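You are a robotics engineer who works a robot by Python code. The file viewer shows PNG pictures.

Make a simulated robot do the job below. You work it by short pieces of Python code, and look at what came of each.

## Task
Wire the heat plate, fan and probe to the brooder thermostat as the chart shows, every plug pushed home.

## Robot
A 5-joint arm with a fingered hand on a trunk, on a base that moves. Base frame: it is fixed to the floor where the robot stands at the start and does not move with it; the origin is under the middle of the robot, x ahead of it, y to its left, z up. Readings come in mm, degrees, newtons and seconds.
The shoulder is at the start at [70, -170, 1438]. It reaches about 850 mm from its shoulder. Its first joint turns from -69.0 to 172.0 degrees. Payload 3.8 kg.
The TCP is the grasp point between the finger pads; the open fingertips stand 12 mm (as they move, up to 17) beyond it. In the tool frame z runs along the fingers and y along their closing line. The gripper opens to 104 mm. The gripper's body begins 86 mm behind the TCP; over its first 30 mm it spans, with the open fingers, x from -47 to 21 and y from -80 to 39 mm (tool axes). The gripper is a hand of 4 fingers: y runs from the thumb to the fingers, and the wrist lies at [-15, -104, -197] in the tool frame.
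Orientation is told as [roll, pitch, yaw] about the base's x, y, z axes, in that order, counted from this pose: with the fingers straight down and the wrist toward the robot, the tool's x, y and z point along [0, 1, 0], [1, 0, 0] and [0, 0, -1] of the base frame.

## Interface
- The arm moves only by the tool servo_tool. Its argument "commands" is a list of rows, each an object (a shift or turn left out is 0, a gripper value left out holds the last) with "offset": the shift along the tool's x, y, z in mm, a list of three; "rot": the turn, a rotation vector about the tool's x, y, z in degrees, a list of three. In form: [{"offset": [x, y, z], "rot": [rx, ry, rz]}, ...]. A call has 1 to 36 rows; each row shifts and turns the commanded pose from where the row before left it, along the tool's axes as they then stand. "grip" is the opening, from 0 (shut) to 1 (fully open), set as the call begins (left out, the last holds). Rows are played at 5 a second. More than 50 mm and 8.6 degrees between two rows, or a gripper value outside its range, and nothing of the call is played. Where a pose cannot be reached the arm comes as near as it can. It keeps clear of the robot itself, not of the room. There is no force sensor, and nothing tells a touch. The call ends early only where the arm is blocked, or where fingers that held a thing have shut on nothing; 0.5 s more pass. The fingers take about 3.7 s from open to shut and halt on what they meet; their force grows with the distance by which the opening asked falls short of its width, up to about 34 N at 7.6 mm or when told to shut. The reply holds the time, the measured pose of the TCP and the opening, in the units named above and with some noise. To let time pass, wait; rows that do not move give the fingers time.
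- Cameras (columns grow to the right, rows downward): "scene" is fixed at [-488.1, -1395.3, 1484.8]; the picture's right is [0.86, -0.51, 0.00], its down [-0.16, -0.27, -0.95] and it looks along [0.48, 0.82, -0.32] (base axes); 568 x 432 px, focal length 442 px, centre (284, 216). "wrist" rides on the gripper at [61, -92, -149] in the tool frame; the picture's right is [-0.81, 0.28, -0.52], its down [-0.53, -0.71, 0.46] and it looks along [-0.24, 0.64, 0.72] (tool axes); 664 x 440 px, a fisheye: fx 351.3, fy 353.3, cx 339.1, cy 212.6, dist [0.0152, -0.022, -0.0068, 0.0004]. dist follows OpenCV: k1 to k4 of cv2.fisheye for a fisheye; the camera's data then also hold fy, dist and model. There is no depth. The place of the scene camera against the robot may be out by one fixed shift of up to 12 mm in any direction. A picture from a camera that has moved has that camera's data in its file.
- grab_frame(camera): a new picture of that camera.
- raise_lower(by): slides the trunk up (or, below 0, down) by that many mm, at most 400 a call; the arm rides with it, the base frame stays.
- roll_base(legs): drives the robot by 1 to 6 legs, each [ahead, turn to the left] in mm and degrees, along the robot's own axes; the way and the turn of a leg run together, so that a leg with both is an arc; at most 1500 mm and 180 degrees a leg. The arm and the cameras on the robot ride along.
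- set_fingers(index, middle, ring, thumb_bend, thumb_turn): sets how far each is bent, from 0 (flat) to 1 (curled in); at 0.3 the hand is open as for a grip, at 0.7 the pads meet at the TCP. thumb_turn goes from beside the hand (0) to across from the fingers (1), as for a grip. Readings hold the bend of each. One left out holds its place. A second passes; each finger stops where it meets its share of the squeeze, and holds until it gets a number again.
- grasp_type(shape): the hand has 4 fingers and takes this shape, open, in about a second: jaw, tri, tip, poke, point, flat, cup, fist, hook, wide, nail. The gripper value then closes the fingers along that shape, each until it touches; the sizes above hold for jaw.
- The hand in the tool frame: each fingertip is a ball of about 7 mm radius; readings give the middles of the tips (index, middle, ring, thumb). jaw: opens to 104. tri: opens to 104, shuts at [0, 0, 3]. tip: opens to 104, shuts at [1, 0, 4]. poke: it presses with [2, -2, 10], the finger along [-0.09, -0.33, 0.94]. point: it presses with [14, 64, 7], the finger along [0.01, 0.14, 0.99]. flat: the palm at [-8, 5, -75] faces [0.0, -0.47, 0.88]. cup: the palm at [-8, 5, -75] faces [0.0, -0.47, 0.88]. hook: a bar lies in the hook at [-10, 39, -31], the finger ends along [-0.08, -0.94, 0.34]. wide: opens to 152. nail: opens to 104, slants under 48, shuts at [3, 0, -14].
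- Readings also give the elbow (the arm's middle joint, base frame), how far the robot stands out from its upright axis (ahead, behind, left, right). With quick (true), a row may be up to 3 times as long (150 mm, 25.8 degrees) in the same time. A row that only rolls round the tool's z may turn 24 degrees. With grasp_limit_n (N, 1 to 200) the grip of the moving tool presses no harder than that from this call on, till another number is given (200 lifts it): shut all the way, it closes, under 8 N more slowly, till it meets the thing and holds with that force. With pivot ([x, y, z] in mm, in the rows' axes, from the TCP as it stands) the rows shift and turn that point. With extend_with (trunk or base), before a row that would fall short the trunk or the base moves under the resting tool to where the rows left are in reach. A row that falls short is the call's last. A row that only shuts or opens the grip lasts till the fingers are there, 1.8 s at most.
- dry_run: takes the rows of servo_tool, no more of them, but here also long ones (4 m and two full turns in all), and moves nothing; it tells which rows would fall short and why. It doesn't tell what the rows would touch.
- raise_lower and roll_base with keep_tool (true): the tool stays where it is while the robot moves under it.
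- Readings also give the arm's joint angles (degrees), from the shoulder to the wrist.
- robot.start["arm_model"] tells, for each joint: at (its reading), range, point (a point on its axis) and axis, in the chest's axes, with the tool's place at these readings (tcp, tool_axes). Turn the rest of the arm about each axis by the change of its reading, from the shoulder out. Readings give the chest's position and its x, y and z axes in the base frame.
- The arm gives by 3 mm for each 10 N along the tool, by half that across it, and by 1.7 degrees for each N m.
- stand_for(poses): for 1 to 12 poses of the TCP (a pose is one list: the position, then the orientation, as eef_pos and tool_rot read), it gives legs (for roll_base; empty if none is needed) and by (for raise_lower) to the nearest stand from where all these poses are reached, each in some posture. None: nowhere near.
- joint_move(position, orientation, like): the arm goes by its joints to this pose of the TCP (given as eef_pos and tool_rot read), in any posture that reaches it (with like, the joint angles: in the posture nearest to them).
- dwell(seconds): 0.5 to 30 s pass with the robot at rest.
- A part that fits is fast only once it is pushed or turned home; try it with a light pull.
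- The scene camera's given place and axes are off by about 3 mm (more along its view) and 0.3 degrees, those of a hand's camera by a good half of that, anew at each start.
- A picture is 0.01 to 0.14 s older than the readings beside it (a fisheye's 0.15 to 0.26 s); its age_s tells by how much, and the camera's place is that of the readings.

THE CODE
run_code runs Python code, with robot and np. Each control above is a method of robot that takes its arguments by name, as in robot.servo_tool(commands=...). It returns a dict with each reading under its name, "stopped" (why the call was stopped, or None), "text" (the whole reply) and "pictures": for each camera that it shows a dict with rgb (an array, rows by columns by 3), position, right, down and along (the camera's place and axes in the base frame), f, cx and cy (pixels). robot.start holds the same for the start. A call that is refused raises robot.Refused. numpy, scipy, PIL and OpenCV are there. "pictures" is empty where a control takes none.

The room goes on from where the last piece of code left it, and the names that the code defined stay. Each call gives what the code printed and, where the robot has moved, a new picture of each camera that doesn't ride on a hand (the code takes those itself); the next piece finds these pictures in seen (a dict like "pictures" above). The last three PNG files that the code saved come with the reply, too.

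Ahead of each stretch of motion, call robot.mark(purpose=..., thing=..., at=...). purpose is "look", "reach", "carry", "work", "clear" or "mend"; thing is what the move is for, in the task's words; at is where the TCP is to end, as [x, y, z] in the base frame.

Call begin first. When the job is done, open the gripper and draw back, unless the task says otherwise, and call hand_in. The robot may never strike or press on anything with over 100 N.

Request:
begin()

```text
The code runs in /workdir/runs/start0.
t: 0.0
eef_pos: [426.7, -257.3, 1113.0]
tool_rot: [0.0, 0.0, 0.1]
gripper_width: 103.7
shape: jaw
bend: [0.3, 0.3, 0.3, 0.3, 0.97]
fingertips: [[6.1, 58.6, 2.8], [-11.1, 59.3, 4.8], [-28.9, 59.0, 0.1], [0.2, -59.3, 1.9]]
joint angles: [-53.0, 140.8, 0.0, 134.4, 0.0, -44.4, 140.8]
elbow: [300.4, -383.9, 1572.8]
trunk travel left (down, up): [-890.0, 50.0]
robot x, y, heading: [0.2, -1.1, -0.1]
stands out: [503.0, 272.0, 309.0, 461.0]
chest position: [2.4, -0.4, 1437.8]
chest axes: [[1.0, 0.0, -0.0001], [0.0, 1.0, 0.0002], [0.0001, -0.0002, 1.0]]
at 0 s; pictures: scene
```

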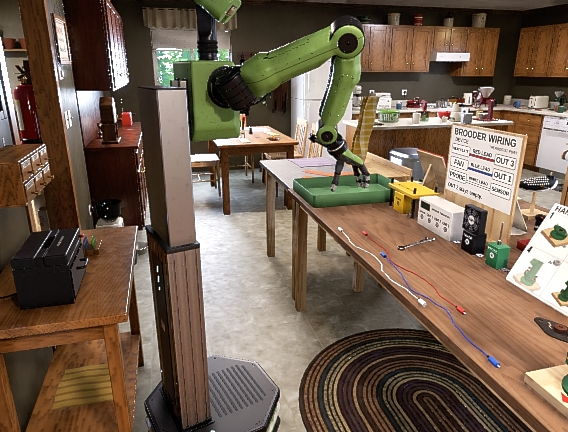

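```python
from PIL import Image
import cv2
print(robot.start.keys())
print(robot.start['arm_model'])
s=robot.grab_frame(camera='scene'); w=robot.grab_frame(camera='wrist')
print(w['text'])
S=s['pictures']['scene']; W=w['pictures']['wrist']
print({k:v for k,v in S.items() if k!='rgb'});print({k:v for k,v in W.items() if k!='rgb'})
Image.fromarray(S['rgb']).crop((290,100,568,400)).resize((1390,1500),Image.LANCZOS).save('s.png')
Image.fromarray(W['rgb']).resize((1328,880),Image.LANCZOS).save('w.png')
```

```text
dict_keys(['stopped', 'text', 't', 'eef_pos', 'tool_rot', 'gripper_width', 'shape', 'bend', 'fingertips', 'joint angles', 'elbow', 'trunk travel left (down, up)', 'robot x, y, heading', 'stands out', 'chest position', 'chest axes', 'pictures', 'arm_model'])
{'at': [-53.02, 140.78, 0.0, 134.41, 0.0, -44.42, 140.77], 'range': [[-66.0, 170.0], [-23.0, 147.0], [0.0, 0.0], [2.0, 144.0], [0.0, 0.0], [-115.0, 115.0], [-172.0, 172.0]], 'point': [[69.9, -100.1, 0.1], [69.9, -169.3, 0.1], [133.0, -233.7, 47.6], [297.9, -383.9, 134.7], [323.1, -357.2, 46.7], [322.5, -271.9, -126.2], [355.6, -272.0, -170.2]], 'axis': [[0.0, -1.0, 0.0002], [-0.6016, 0.0002, 0.7988], [0.0, 0.0, 0.0], [0.5051, 0.7748, 0.3802], [0.0, 0.0, 0.0], [0.5051, 0.7748, 0.3802], [0.6017, -0.0003, -0.7988]], 'slides': [False, False, False, False, False, False, False], 'tcp': [426.9, -257.0, -323.5], 'tool_axes': [[0.0, 1.0, -0.0003], [1.0, 0.0, -0.0002], [-0.0002, -0.0003, -1.0]]}
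taken
{'position': array([ -488.1, -1395.3,  1484.8]), 'right': array([ 0.8615, -0.5077,  0.    ]), 'down': array([-0.1611, -0.2733, -0.9483]), 'along': array([ 0.4815,  0.817 , -0.3173]), 'f': 441.7, 'cx': 284.0, 'cy': 216.0, 'age_s': 0.106}
{'position': array([ 335.1, -196.7, 1262.4]), 'right': array([ 0.2755, -0.8106,  0.5168]), 'down': array([-0.7139, -0.5325, -0.4547]), 'along': array([ 0.6437, -0.2436, -0.7254]), 'f': 351.3, 'cx': 339.1, 'cy': 212.6, 'fy': 353.3, 'dist': array([ 0.0152, -0.022 , -0.0068,  0.0004]), 'model': 'fisheye', 'age_s': 0.219}
at 0 s; pictures: s.png, w.png
```

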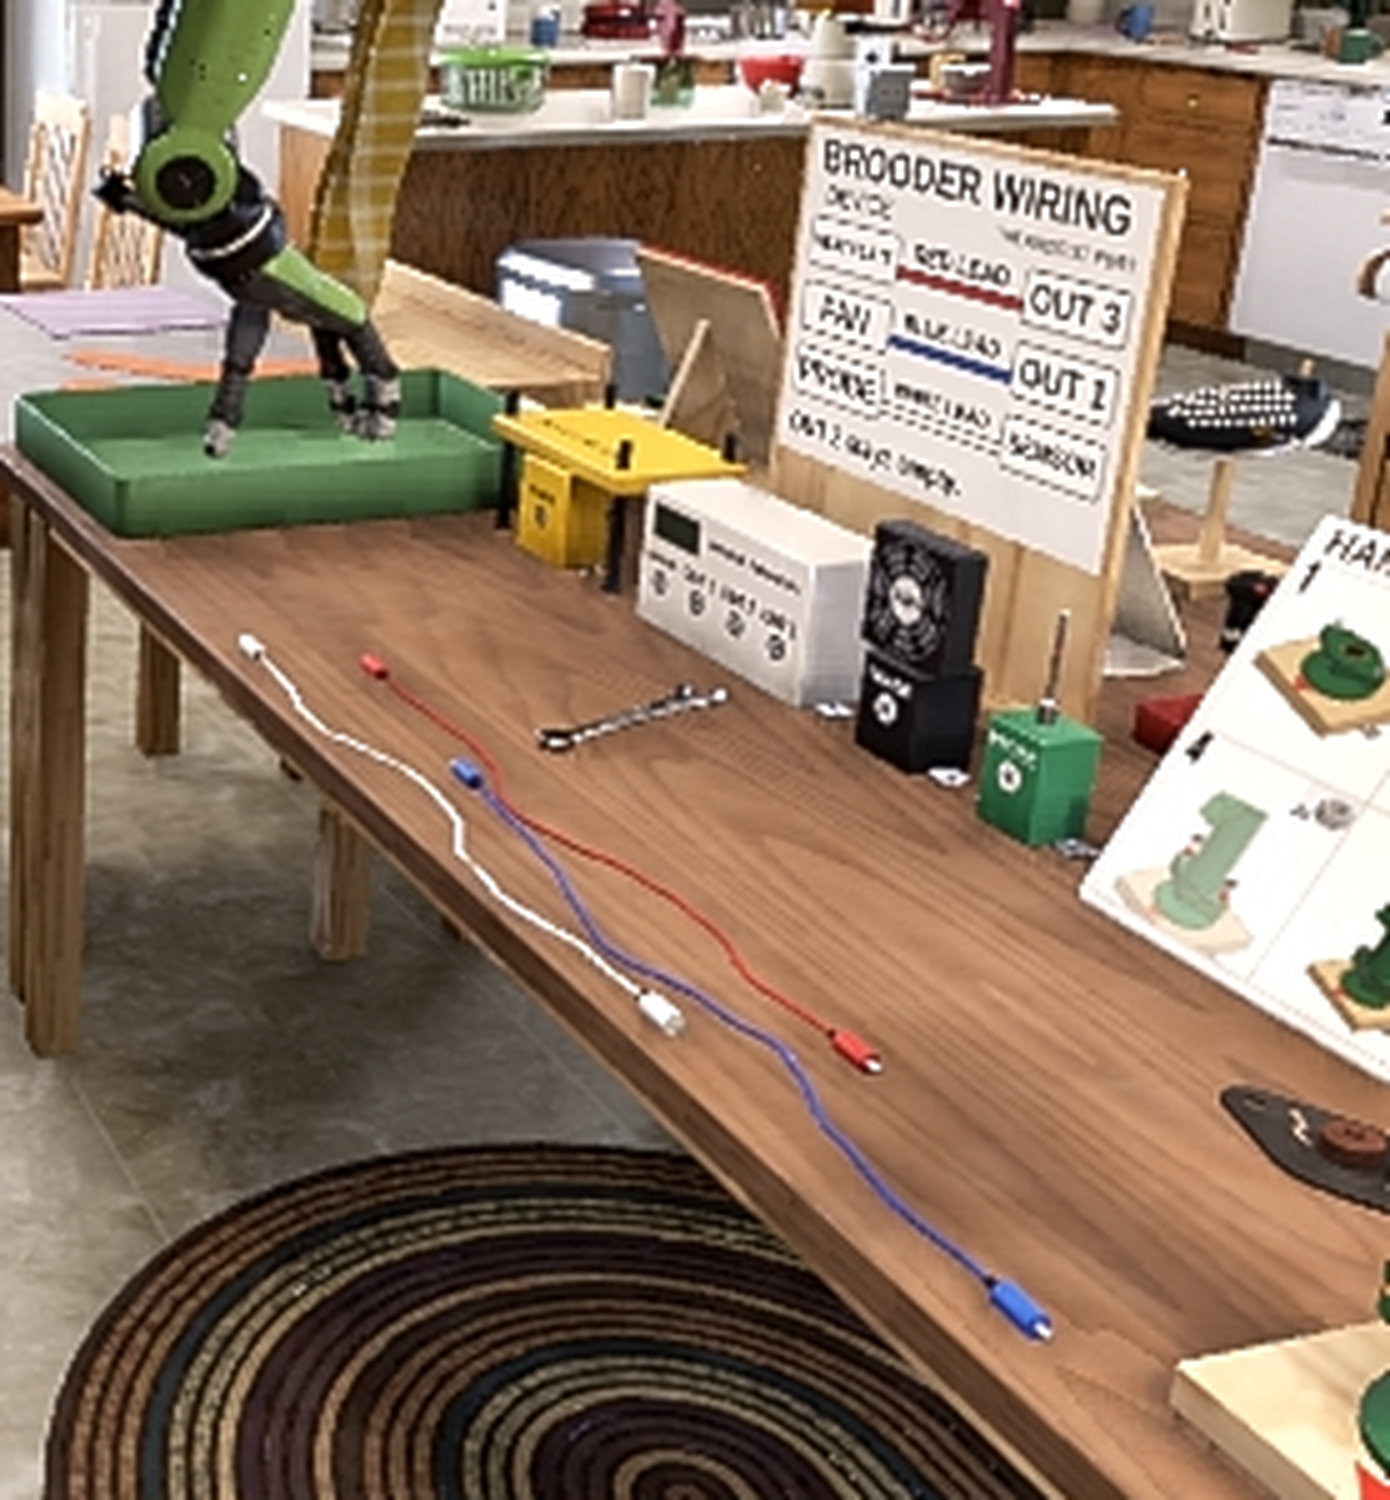

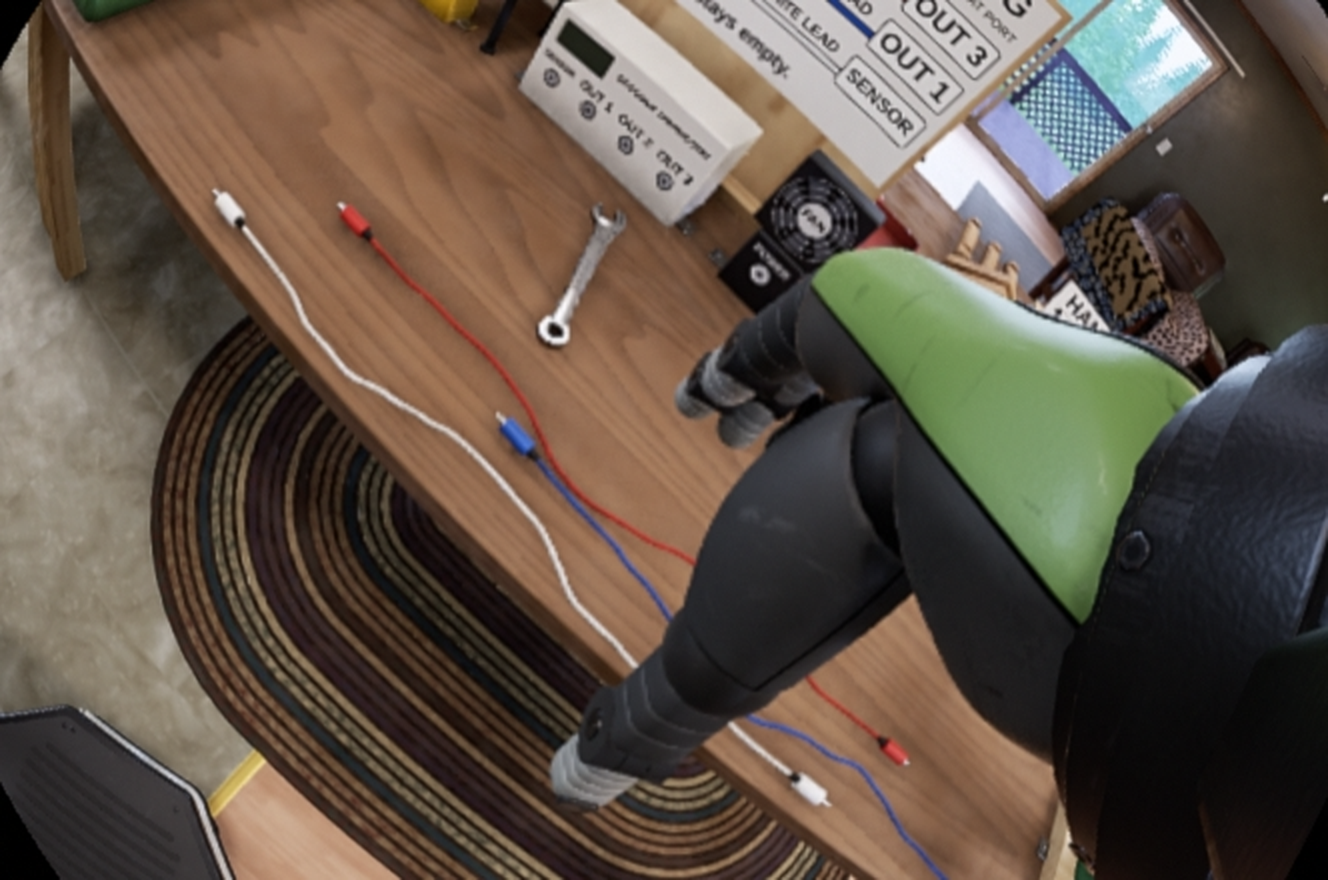

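```python
from scipy.spatial.transform import Rotation as Rot
from scipy.optimize import least_squares
from PIL import ImageDraw
np.set_printoptions(precision=2,suppress=True,linewidth=160)
def camR(C): return np.array([C['right'],C['down'],C['along']]).T
def ray(C,u,v):
    if C.get('model')=='fisheye':
        x=(u-C['cx'])/C['f']; y=(v-C['cy'])/C['fy']; td=np.hypot(x,y); t=td; k=C['dist']
        for i in range(30):
            t=td/(1+k[0]*t**2+k[1]*t**4+k[2]*t**6+k[3]*t**8)
        d=np.array([x/td*np.sin(t),y/td*np.sin(t),np.cos(t)])
    else:
        d=np.array([(u-C['cx'])/C['f'],(v-C['cy'])/C['f'],1.])
    d=camR(C)@d
    return d/np.linalg.norm(d)
def proj(C,P):
    P=np.atleast_2d(np.array(P,float)); q=(P-C['position'])@camR(C)
    if C.get('model')=='fisheye':
        r=np.hypot(q[:,0],q[:,1]); t=np.arctan2(r,q[:,2]); k=C['dist']
        td=t*(1+k[0]*t**2+k[1]*t**4+k[2]*t**6+k[3]*t**8)
        o=np.c_[C['cx']+C['f']*td*q[:,0]/r,C['cy']+C['fy']*td*q[:,1]/r]
    else: o=np.c_[C['cx']+C['f']*q[:,0]/q[:,2],C['cy']+C['f']*q[:,1]/q[:,2]]
    return o[0] if len(o)==1 else o
def tri(*obs):
    A=np.zeros((3,3));b=np.zeros(3)
    for C,u,v in obs:
        d=ray(C,u,v);M=np.eye(3)-np.outer(d,d);A+=M;b+=M@C['position']
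    P=np.linalg.solve(A,b)
    return P,[np.round(proj(C,P)-[u,v],1) for C,u,v in obs]
def onplane(C,u,v,val,ax=2):
    d=ray(C,u,v);return C['position']+d*(val-C['position'][ax])/d[ax]
def grab(cam,n=6):
    L=[robot.grab_frame(camera=cam)['pictures'][cam] for i in range(n)]
    C=dict(L[-1]);C['rgb']=np.mean([l['rgb'].astype(float) for l in L],0).round().astype(np.uint8)
    for k in ['position','right','down','along']: C[k]=np.mean([l[k] for l in L],0)
    return C
def crop(C,box,sc,name=None,pts=None,step=10,gamma=1.0):
    x0,y0,x1,y1=[int(b) for b in box]
    a=C['rgb'] if gamma==1 else (255*(C['rgb']/255.)**gamma).astype(np.uint8)
    im=Image.fromarray(a).crop((x0,y0,x1,y1)).resize((int((x1-x0)*sc),int((y1-y0)*sc)),Image.BICUBIC)
    d=ImageDraw.Draw(im)
    for x in range((x0//step+1)*step,x1,step):
        X=(x+.5-x0)*sc; d.line([X,0,X,6],fill=(255,255,0)); d.text((X-8,7),str(x),fill=(255,255,0))
    for y in range((y0//step+1)*step,y1,step):
        Y=(y+.5-y0)*sc; d.line([0,Y,6,Y],fill=(255,255,0)); d.text((8,Y-5),str(y),fill=(255,255,0))
    if pts is not None:
        for p in np.atleast_2d(pts):
            X=(p[0]+.5-x0)*sc;Y=(p[1]+.5-y0)*sc; d.ellipse([X-1.5,Y-1.5,X+1.5,Y+1.5],fill=(0,255,0))
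    if name: im.save(name)
    return im
def sheet(ims,name,cols=3):
    w=max(i.size[0] for i in ims);h=max(i.size[1] for i in ims);rows=(len(ims)+cols-1)//cols
    o=Image.new('RGB',(w*min(cols,len(ims)),h*rows))
    for k,i in enumerate(ims): o.paste(i,((k%cols)*w,(k//cols)*h))
    o.save(name)
S0=grab('scene',10);W0=grab('wrist',10)
crop(S0,(380,170,520,280),10,'a.png')
crop(W0,(200,0,440,180),6,'b.png')
crop(S0,(440,115,540,220),10,'c.png')
print(W0['position'],W['position'])
```

```text
[ 335.1 -196.7 1262.4] [ 335.1 -196.7 1262.4]
at 0 s; pictures: a.png, b.png, c.png
```

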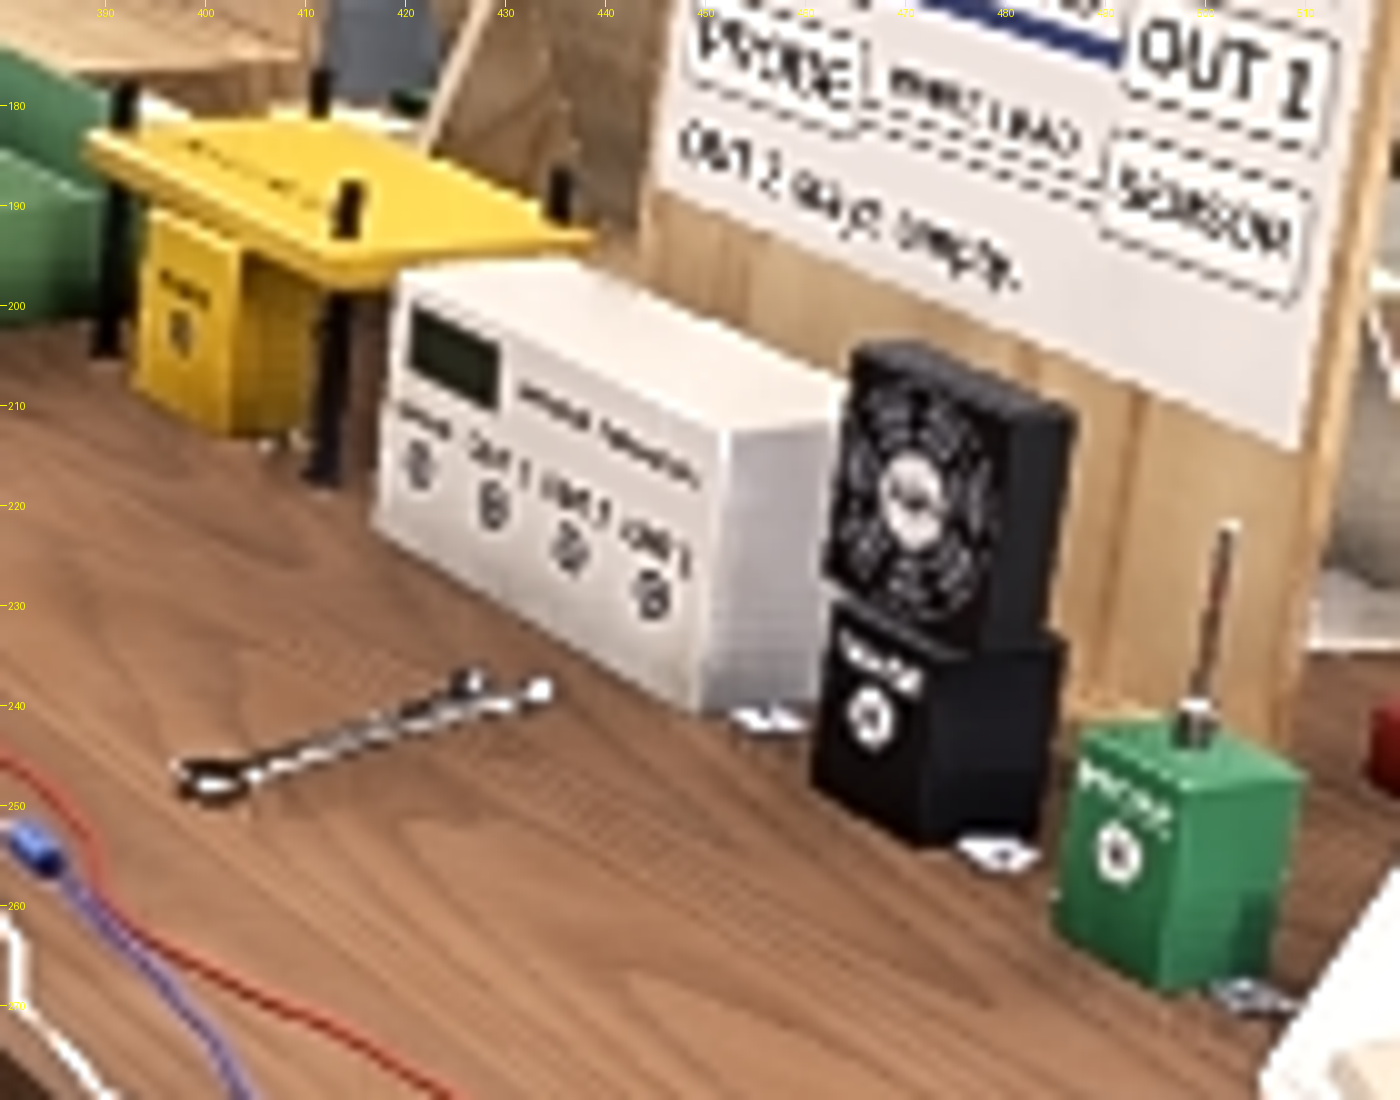

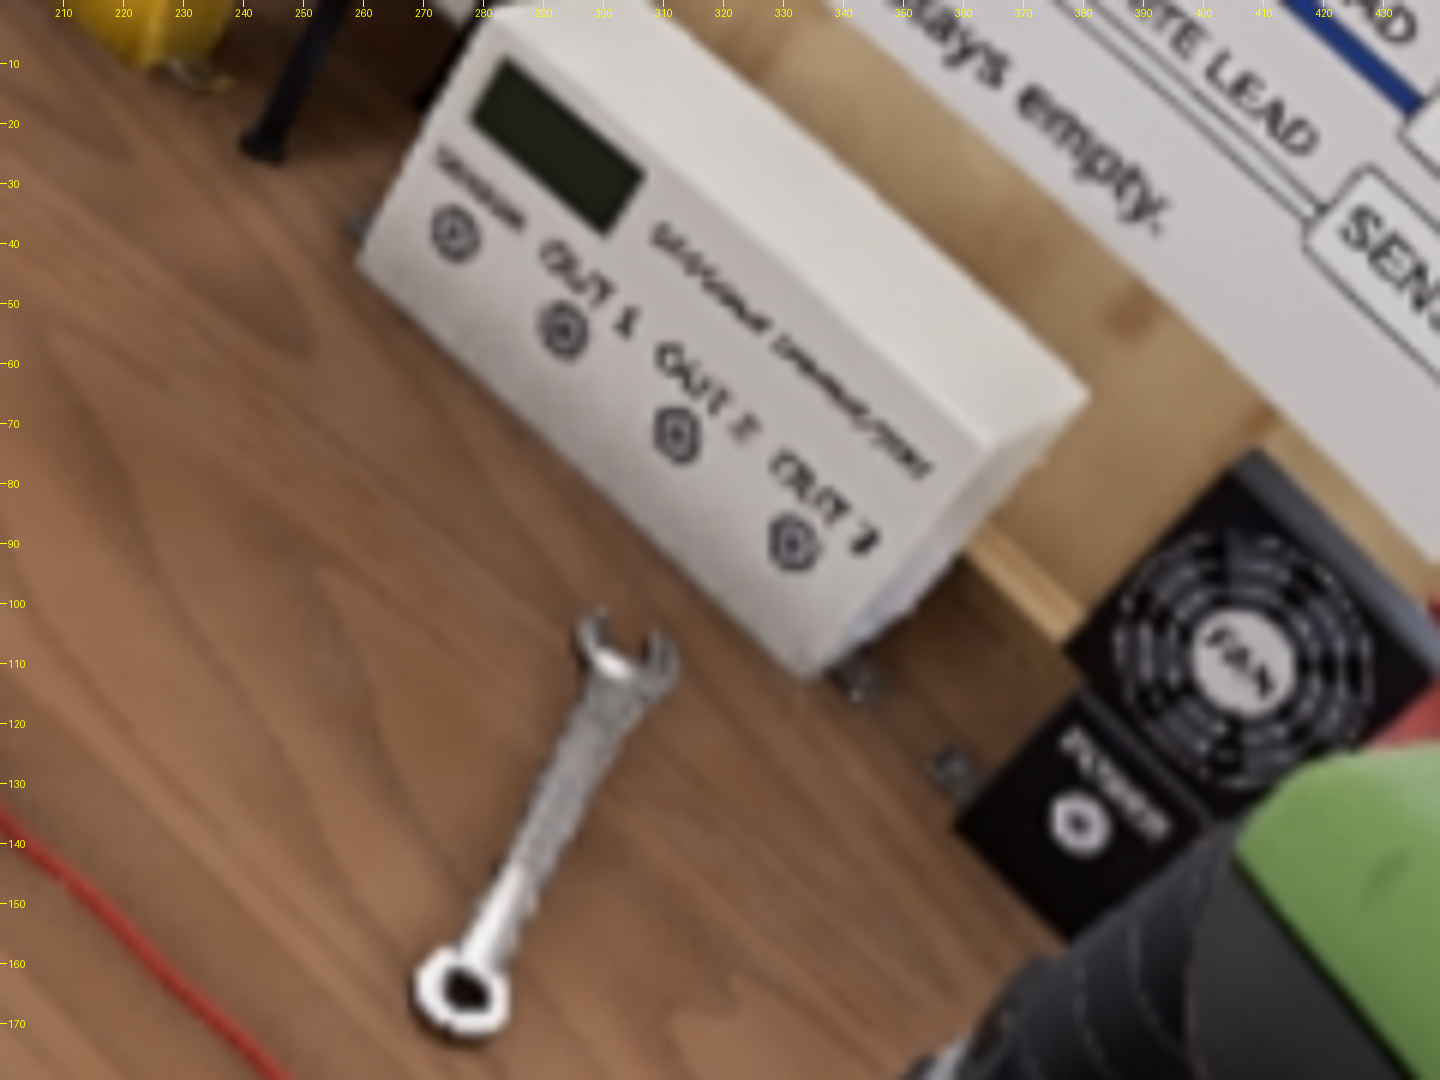

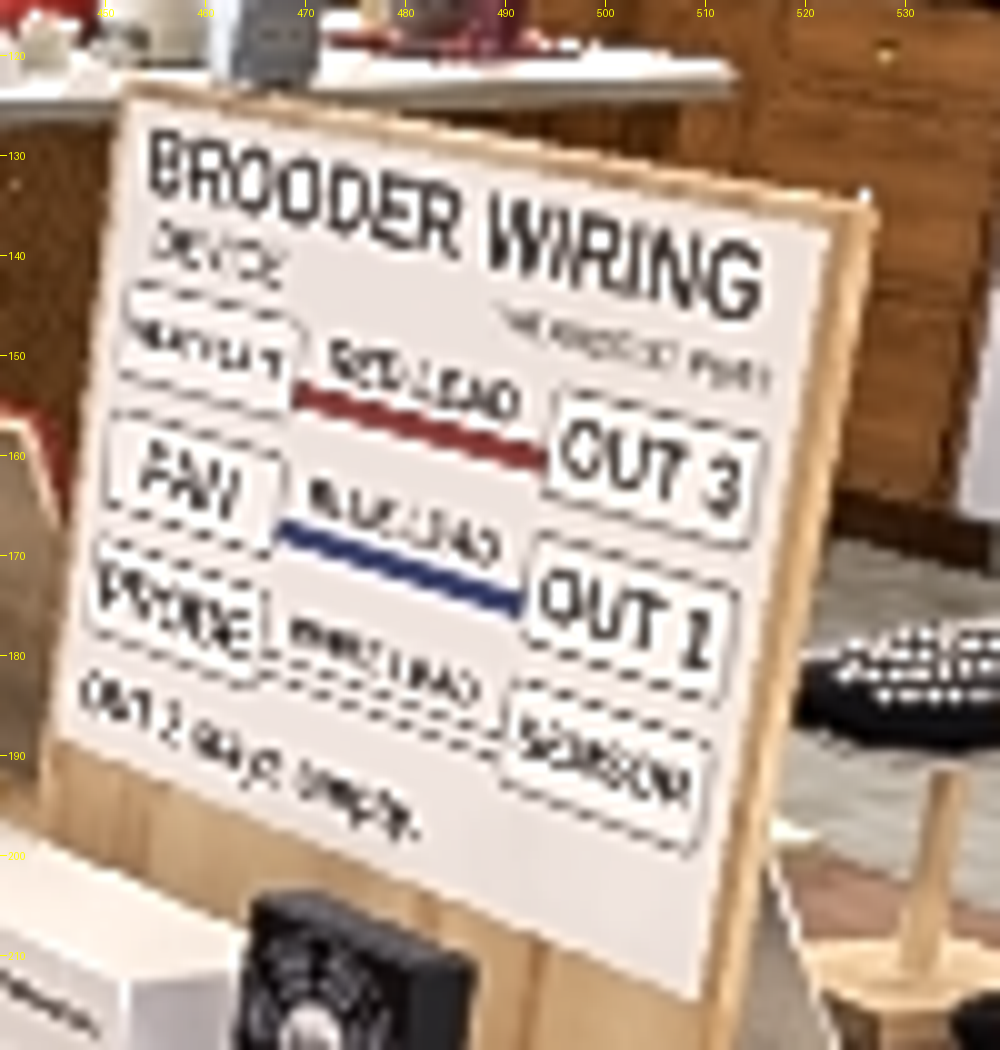

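```python
sp={'wL':(340,229),'rL':(364,233),'bL':(383,254),'wR':(422,302),'rR':(461,310),'bR':(494,362)}
wp={'wL':(114,104),'rL':(177,110),'bL':(258,217),'wR':(405,395),'rR':(447,375)}
sheet([crop(S0,(u-14,v-14,u+14,v+14),16,step=5) for u,v in sp.values()],'a.png')
sheet([crop(W0,(u-20,v-20,u+20,v+20),12,step=5) for u,v in wp.values()],'b.png')
for n,a,b in [('sens',(421.4,216),(275.3,38.2)),('o1',(428.8,220),(293.2,54.5)),('o2',(436.4,224.3),(312.2,71.8)),('o3',(444.6,228.8),(331.6,90)),('fan',(466.6,241.2),(379.4,136.6)),('cornerBR',(449.2,240.7),(333.5,113.3)),('cornerBL',(416.5,222),(258.3,43.5)),('cornerTR',(451.8,212.4),(364.5,74)),('ring',(400.7,247.2),(276.5,164.7)),('fanc',(470.8,219.5),(406.5,109.8))]:
    print(n,tri((S0,*a),(W0,*b)))
```

```text
sens (array([1049.28,  -44.34,  835.39]), [array([ 0.2, -0.2]), array([-0.5,  0.4])])
o1 (array([1032.82, -103.09,  835.64]), [array([ 0.1, -0.1]), array([-0.3,  0.3])])
o2 (array([1014.88, -162.38,  836.65]), [array([ 0.2, -0.2]), array([-0.4,  0.3])])
o3 (array([ 998.09, -221.18,  837.24]), [array([ 0.1, -0.2]), array([-0.3,  0.3])])
fan (array([ 959.02, -362.73,  837.33]), [array([ 0.2, -0.2]), array([-0.4,  0.4])])
cornerBR (array([ 990.93, -256.34,  795.15]), [array([-0.1,  0.1]), array([ 0.1, -0.1])])
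cornerBL (array([1056.11,  -12.14,  794.22]), [array([ 0.1, -0.1]), array([-0.2,  0.1])])
cornerTR (array([ 988.27, -254.47,  922.09]), [array([ 0.2, -0.3]), array([-0.5,  0.5])])
ring (array([ 758.17, -210.79,  799.12]), [array([ 0.1, -0.1]), array([-0.4,  0.2])])
fanc (array([ 963.56, -364.42,  928.01]), [array([ 0.2, -0.3]), array([-0.5,  0.5])])
at 0 s; pictures: a.png, b.png
```

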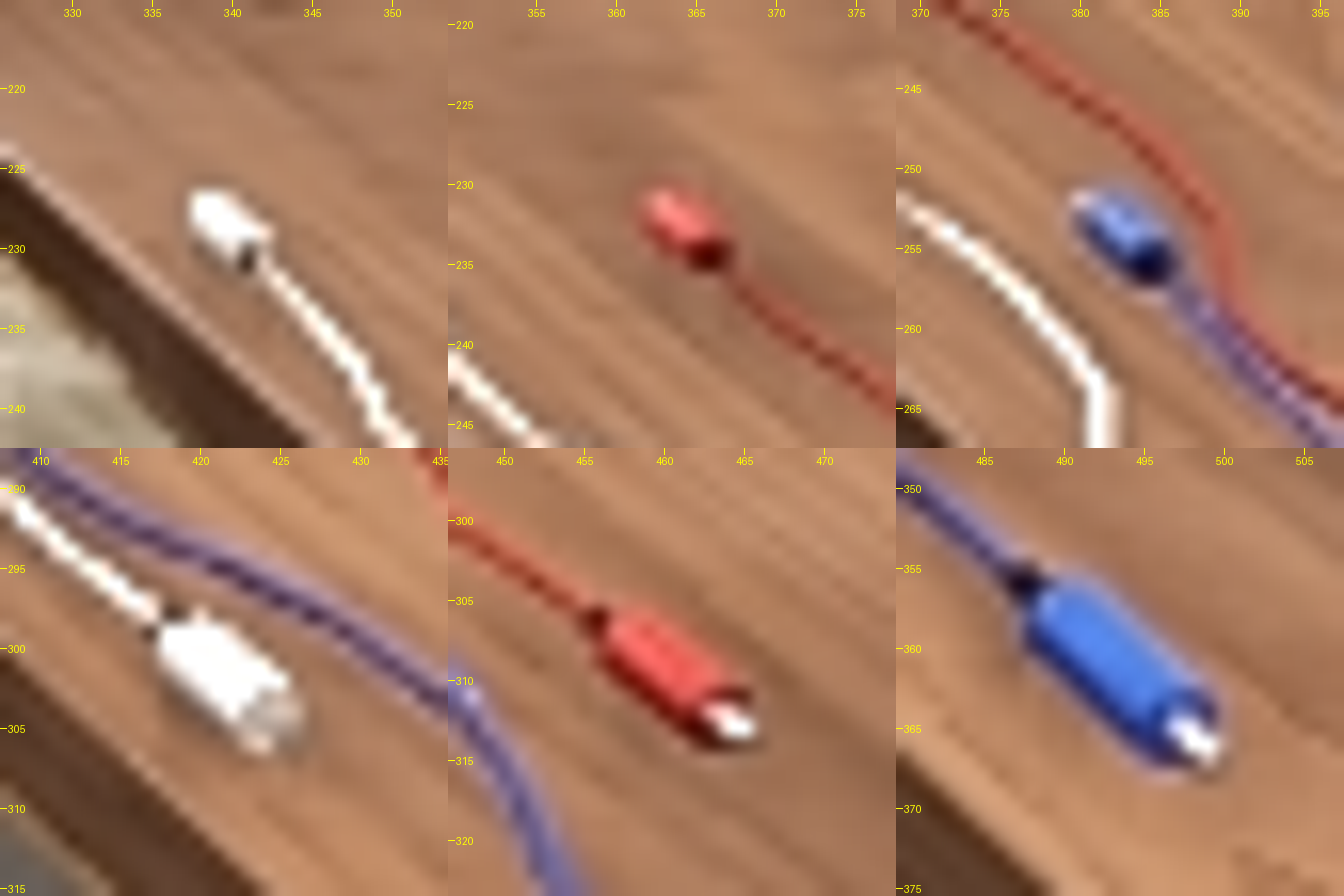

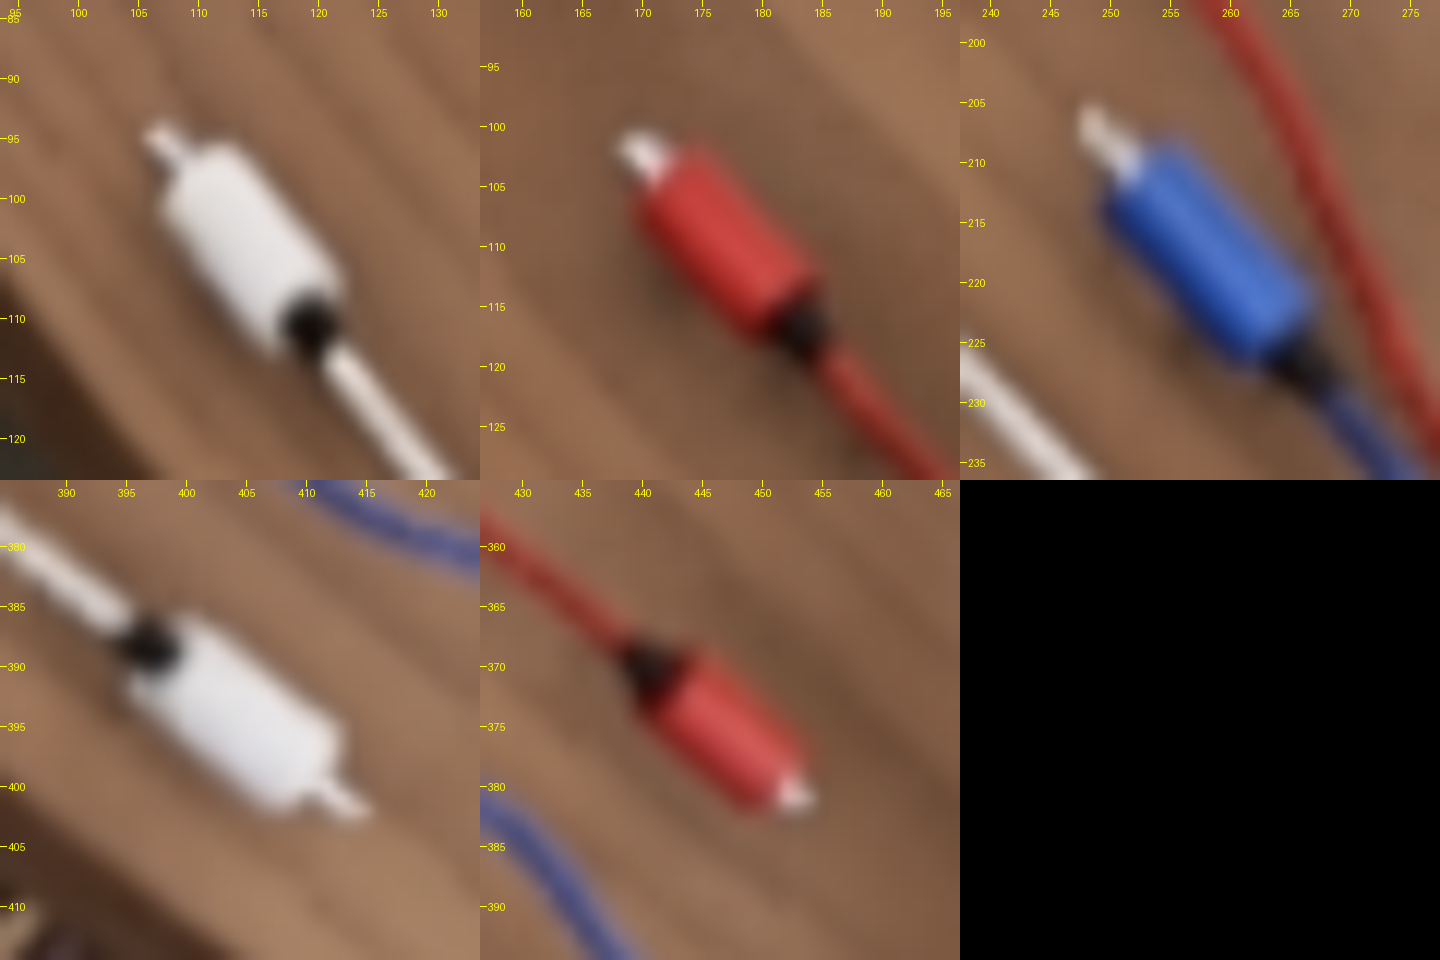

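```python
for n,a,b in [('wL',(339.6,228.8),(114.3,104)),('rL',(364.1,232.8),(176.7,109.7)),('bL',(382.9,254.2),(258,217.5)),('wR',(421.7,302),(404,394)),('rR',(460.7,309.8),(447,375.5))]:
    print(n,tri((S0,*a),(W0,*b)))
for n,a,b in [('wL',(106,94),(120.7,112.7)),('rL',(168.7,101),(184.5,118.7)),('bL',(247.8,205.7),(267.5,229)),('wR',(415,402.6),(394.8,387)),('rR',(454,381.7),(438.8,368.5))]:
    A=onplane(W0,*a,803);B=onplane(W0,*b,803);print(n,A,B,np.linalg.norm(A-B),np.degrees(np.arctan2(*(A-B)[[1,0]])))
A=onplane(S0,499,366.5,803);B=onplane(S0,486.5,355,803);print('bR',A,B,np.degrees(np.arctan2(*(A-B)[[1,0]])))
print('heat',onplane(S0,397.5,202.7,836),'probe',onplane(S0,491.3,254.7,837))
def topview(C,x0,x1,y0,y1,z,res=1.):
    xs=np.arange(x1,x0,-res);ys=np.arange(y1,y0,-res)
    Y,X=np.meshgrid(ys,xs);P=np.c_[X.ravel(),Y.ravel(),np.full(X.size,z)]
    uv=proj(C,P).astype(np.float32)
    im=cv2.remap(C['rgb'],uv[:,0].reshape(X.shape),uv[:,1].reshape(X.shape),cv2.INTER_CUBIC)
    im=Image.fromarray(im);d=ImageDraw.Draw(im)
    st=100 if res>=0.5 else 10
    for x in range(int(np.ceil(x0/st)*st),int(x1),st): d.line([0,(x1-x)/res,8,(x1-x)/res],fill=(255,255,0));d.text((10,(x1-x)/res-5),str(x),fill=(255,255,0))
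    for y in range(int(np.ceil(y0/st)*st),int(y1),st): d.line([(y1-y)/res,0,(y1-y)/res,8],fill=(255,255,0));d.text(((y1-y)/res-8,10),str(y),fill=(255,255,0))
    return im
topview(S0,100,1300,-1000,500,797).save('a.png');topview(W0,100,1300,-1000,500,797).save('b.png')
```

```text
wL (array([672.31,  83.67, 800.45]), [array([-0.2,  0.1]), array([ 0.5, -0.2])])
rL (array([738.61,  -7.29, 798.32]), [array([-0.,  0.]), array([ 0., -0.])])
bL (array([ 643.93, -229.81,  799.95]), [array([-0.1,  0.1]), array([ 0.2, -0.1])])
wR (array([ 489.51, -571.18,  801.54]), [array([-0.1,  0.1]), array([ 0.2, -0.2])])
rR (array([ 553.7 , -663.96,  802.34]), [array([-0.,  0.]), array([ 0., -0.])])
wL [676.56 110.35 803.  ] [662.43  60.47 803.  ] 51.83755211626147 74.17616354706409
rL [740.85  14.19 803.  ] [727.17 -31.84 803.  ] 48.02518675127297 73.45078027073006
bL [ 649.8  -206.18  803.  ] [ 632.79 -251.12  803.  ] 48.055053046081795 69.26366381993415
wR [ 481.28 -597.42  803.  ] [ 493.97 -547.36  803.  ] 51.64729972961403 -104.2289677758426
rR [ 547.33 -684.97  803.  ] [ 559.42 -638.74  803.  ] 47.78391234745638 -104.65535518495285
bR [ 412.52 -887.74  803.  ] [ 426.28 -843.6   803.  ] -107.31533602033147
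heat [1102.13  165.82  836.  ] probe [ 922.27 -497.7   837.  ]
at 0 s; pictures: a.png, b.png
```

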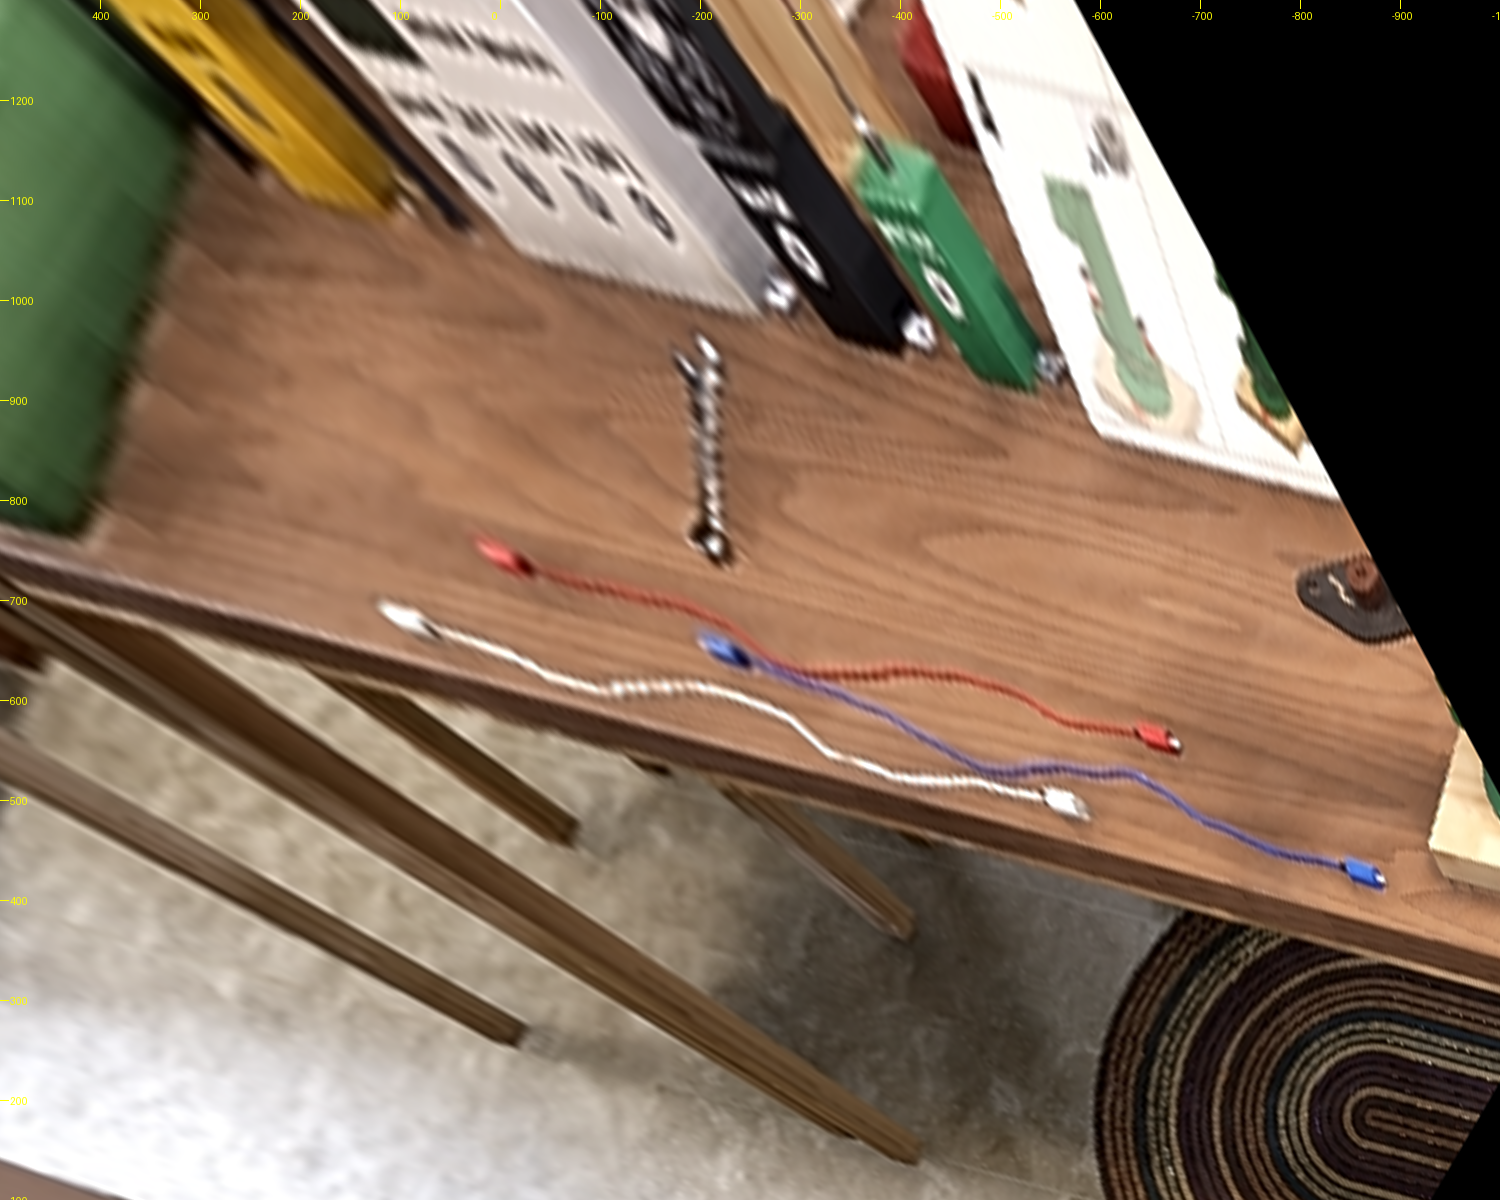

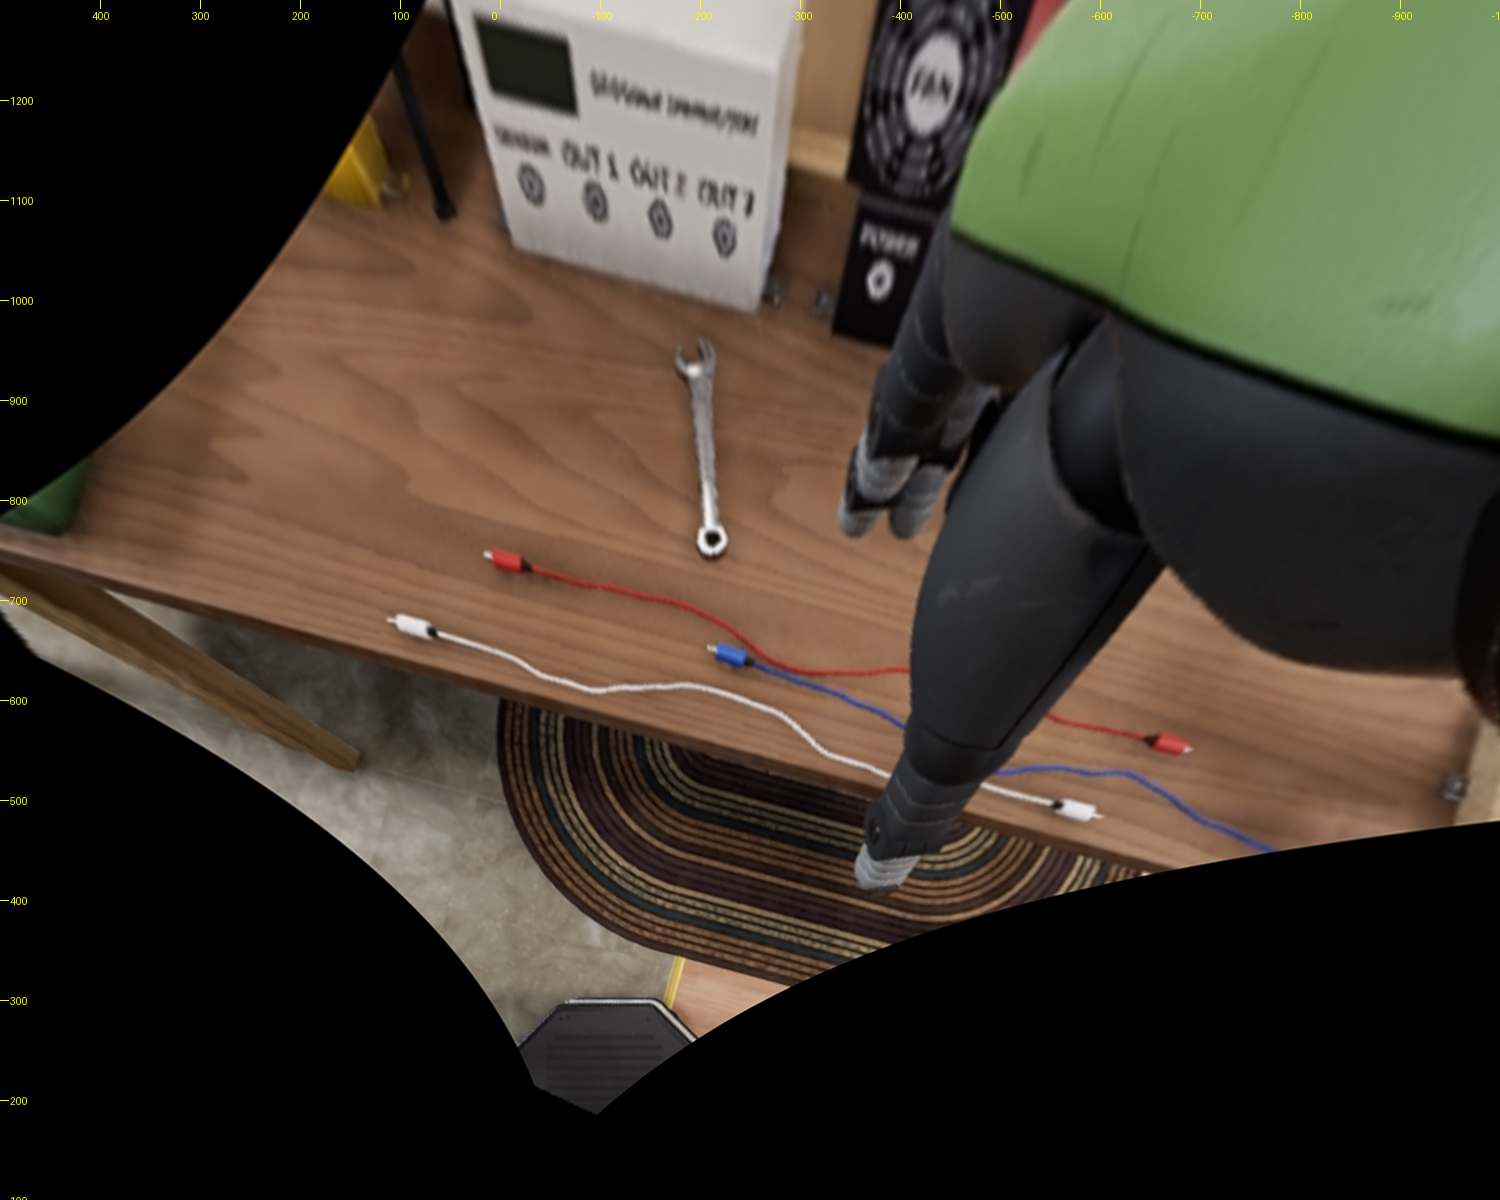

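```python
AM=robot.start['arm_model'];JI=[0,1,3,5,6]
Q0=np.array(AM['at'])[JI];PT=np.array(AM['point'])[JI];AX=np.array(AM['axis'])[JI];AX/=np.linalg.norm(AX,axis=1)[:,None]
RG=np.array(AM['range'])[JI]
R0=np.array([[0,1,0],[1,0,0],[0,0,-1.]]).T
TA=Rot.from_matrix(np.array(AM['tool_axes']).T).as_matrix()
def rv(ax,deg):
    a=np.radians(deg);x,y,z=ax;K=np.array([[0,-z,y],[z,0,-x],[-y,x,0]]);return np.eye(3)+np.sin(a)*K+(1-np.cos(a))*K@K
Rz=lambda d: rv((0,0,1),d)
def fkc(q,full=False):
    R=np.eye(3);p=np.zeros(3);pts=[]
    for i in range(5):
        pts.append(R@PT[i]+p)
        Ri=rv(AX[i],q[i]-Q0[i]);p=p+R@(PT[i]-Ri@PT[i]);R=R@Ri
    P=R@np.array(AM['tcp'])+p
    return (P,R@TA,pts) if full else (P,R@TA)
def fk(q,b,full=False):
    # b = x,y,heading,chest z
    Rb=Rz(b[2]);o=np.array([b[0],b[1],b[3]])
    r=fkc(q,True)
    return (Rb@r[0]+o,Rb@r[1],[Rb@x+o for x in r[2]]) if full else (Rb@r[0]+o,Rb@r[1])
def rpy2R(r): return Rot.from_euler('xyz',r,degrees=True).as_matrix()@R0
def R2rpy(R): return Rot.from_matrix(R@R0.T).as_euler('xyz',degrees=True)
for rows in [[{'offset':[0,0,50]}],[{'offset':[0,0,200]}],[{'offset':[50,0,0]}],[{'offset':[-50,0,0]}],[{'offset':[-150,0,0]}],[{'offset':[0,100,0]}],[{'rot':[0,0,20]}],[{'rot':[0,0,-20]}],[{'rot':[0,10,0]}],[{'rot':[0,-10,0]}]]:
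    r=robot.dry_run(commands=rows);print(rows,r['text'],'\n')
print(r.keys())
print(robot.stand_for(poses=[[738,-7,805,10,0,-15]])['text'])
print(robot.stand_for(poses=[[738,-7,805,10,0,-15],[738,-7,905,10,0,-15],[1080,166,837,10,0,-105]])['text'])
```

```text
[{'offset': [0, 0, 50]}] would fall short: row 1 (row 1: the arm can't take that pose from this posture; short by 47.0 mm and 0.0 degrees; the last pose is in reach with the trunk moved by -50.0 mm; with extend_with the robot looks for a place from which the rows are in reach)
fingertips at the last pose, as now bent (base frame): [[485.0, -251.0, 1061.0], [486.0, -268.0, 1060.0], [486.0, -285.0, 1064.0], [368.0, -257.0, 1062.0]] 

[{'offset': [0, 0, 200]}] would fall short: row 1 (row 1: the arm can't take that pose from this posture; short by 197.0 mm and 0.0 degrees; the last pose is in reach with the trunk moved by -200.0 mm; with extend_with the robot looks for a place from which the rows are in reach)
fingertips at the last pose, as now bent (base frame): [[485.0, -251.0, 911.0], [486.0, -268.0, 910.0], [486.0, -285.0, 914.0], [368.0, -257.0, 912.0]] 

[{'offset': [50, 0, 0]}] would fall short: row 1 (row 1: joint 2 at its end (1 is at the shoulder); short by 38.0 mm and 0.0 degrees; no clear posture reaches the last pose from here; it does with the tool turned by [0.0, -30.0, 0.0] degrees about the base axes; with extend_with the robot looks for a place from which the rows are in reach)
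fingertips at the last pose, as now bent (base frame): [[485.0, -201.0, 1111.0], [486.0, -218.0, 1110.0], [486.0, -235.0, 1114.0], [368.0, -207.0, 1112.0]] 

[{'offset': [-50, 0, 0]}] would fall short: row 1 (row 1: the arm can't take that pose from this posture; short by 43.0 mm and 0.0 degrees; no clear posture reaches the last pose from here; with extend_with the robot looks for a place from which the rows are in reach)
fingertips at the last pose, as now bent (base frame): [[485.0, -301.0, 1111.0], [486.0, -318.0, 1110.0], [486.0, -335.0, 1114.0], [368.0, -307.0, 1112.0]] 

[{'offset': [-150, 0, 0]}] would fall short: row 1 (row 1: the arm can't take that pose from this posture; short by 143.0 mm and 0.0 degrees; no clear posture reaches the last pose from here; it does with the base -100.0 mm ahead and 0.0 to the left; with extend_with the robot looks for a place from which the rows are in reach)
fingertips at the last pose, as now bent (base frame): [[485.0, -401.0, 1111.0], [486.0, -418.0, 1110.0], [486.0, -435.0, 1114.0], [368.0, -407.0, 1112.0]] 

[{'offset': [0, 100, 0]}] would fall short: row 1 (row 1: joint 2 at its end (1 is at the shoulder); short by 66.0 mm and 0.0 degrees; no clear posture reaches the last pose from here; it does with the base 100.0 mm ahead and 0.0 to the left; it does with the tool turned by [-15.0, 0.0, 0.0] degrees about the base axes; with extend_with the robot looks for a place from which the rows are in reach)
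fingertips at the last pose, as now bent (base frame): [[585.0, -251.0, 1111.0], [586.0, -268.0, 1110.0], [586.0, -285.0, 1114.0], [468.0, -257.0, 1112.0]] 

[{'rot': [0, 0, 20]}] would fall short: row 1 (row 1: the arm can't take that pose from this posture; short by 2.0 mm and 18.0 degrees; no clear posture reaches the last pose from here; it does with the base -200.0 mm ahead and 0.0 to the left and the trunk moved by -150.0; it does with the tool turned by [13.0, -27.0, 0.0] degrees about the base axes; with extend_with the robot looks for a place from which the rows are in reach)
fingertips at the last pose, as now bent (base frame): [[484.0, -271.0, 1111.0], [479.0, -288.0, 1110.0], [473.0, -304.0, 1114.0], [372.0, -237.0, 1112.0]] 

[{'rot': [0, 0, -20]}] would fall short: row 1 (row 1: the arm can't take that pose from this posture; short by 1.0 mm and 18.0 degrees; no clear posture reaches the last pose from here; it does with the tool turned by [6.0, 14.0, 0.0] degrees about the base axes; with extend_with the robot looks for a place from which the rows are in reach)
fingertips at the last pose, as now bent (base frame): [[479.0, -232.0, 1111.0], [486.0, -247.0, 1110.0], [492.0, -263.0, 1114.0], [372.0, -277.0, 1112.0]] 

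[{'rot': [0, 10, 0]}] would fall short: row 1 (row 1: the arm can't take that pose from this posture; short by 1.0 mm and 9.0 degrees; no clear posture reaches the last pose from here; it does with the tool turned by [11.0, 10.0, 2.0] degrees about the base axes; with extend_with the robot looks for a place from which the rows are in reach)
fingertips at the last pose, as now bent (base frame): [[485.0, -251.0, 1112.0], [486.0, -267.0, 1108.0], [486.0, -285.0, 1109.0], [368.0, -257.0, 1112.0]] 

[{'rot': [0, -10, 0]}] would fall short: row 1 (row 1: the arm can't take that pose from this posture; short by 2.0 mm and 9.0 degrees; no clear posture reaches the last pose from here; it does with the base -300.0 mm ahead and 0.0 to the left; with extend_with the robot looks for a place from which the rows are in reach)
fingertips at the last pose, as now bent (base frame): [[485.0, -252.0, 1110.0], [486.0, -269.0, 1112.0], [486.0, -285.0, 1119.0], [368.0, -258.0, 1112.0]] 

dict_keys(['stopped', 'text', 'would fall short', 'fingertips at the last pose, as now bent (base frame)', 'pictures'])
legs: [[0.0, 45.0], [212.1, 0.0], [0.0, -45.0]]
by: -200.0
legs: None
by: None
at 0 s; pictures: scene
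```

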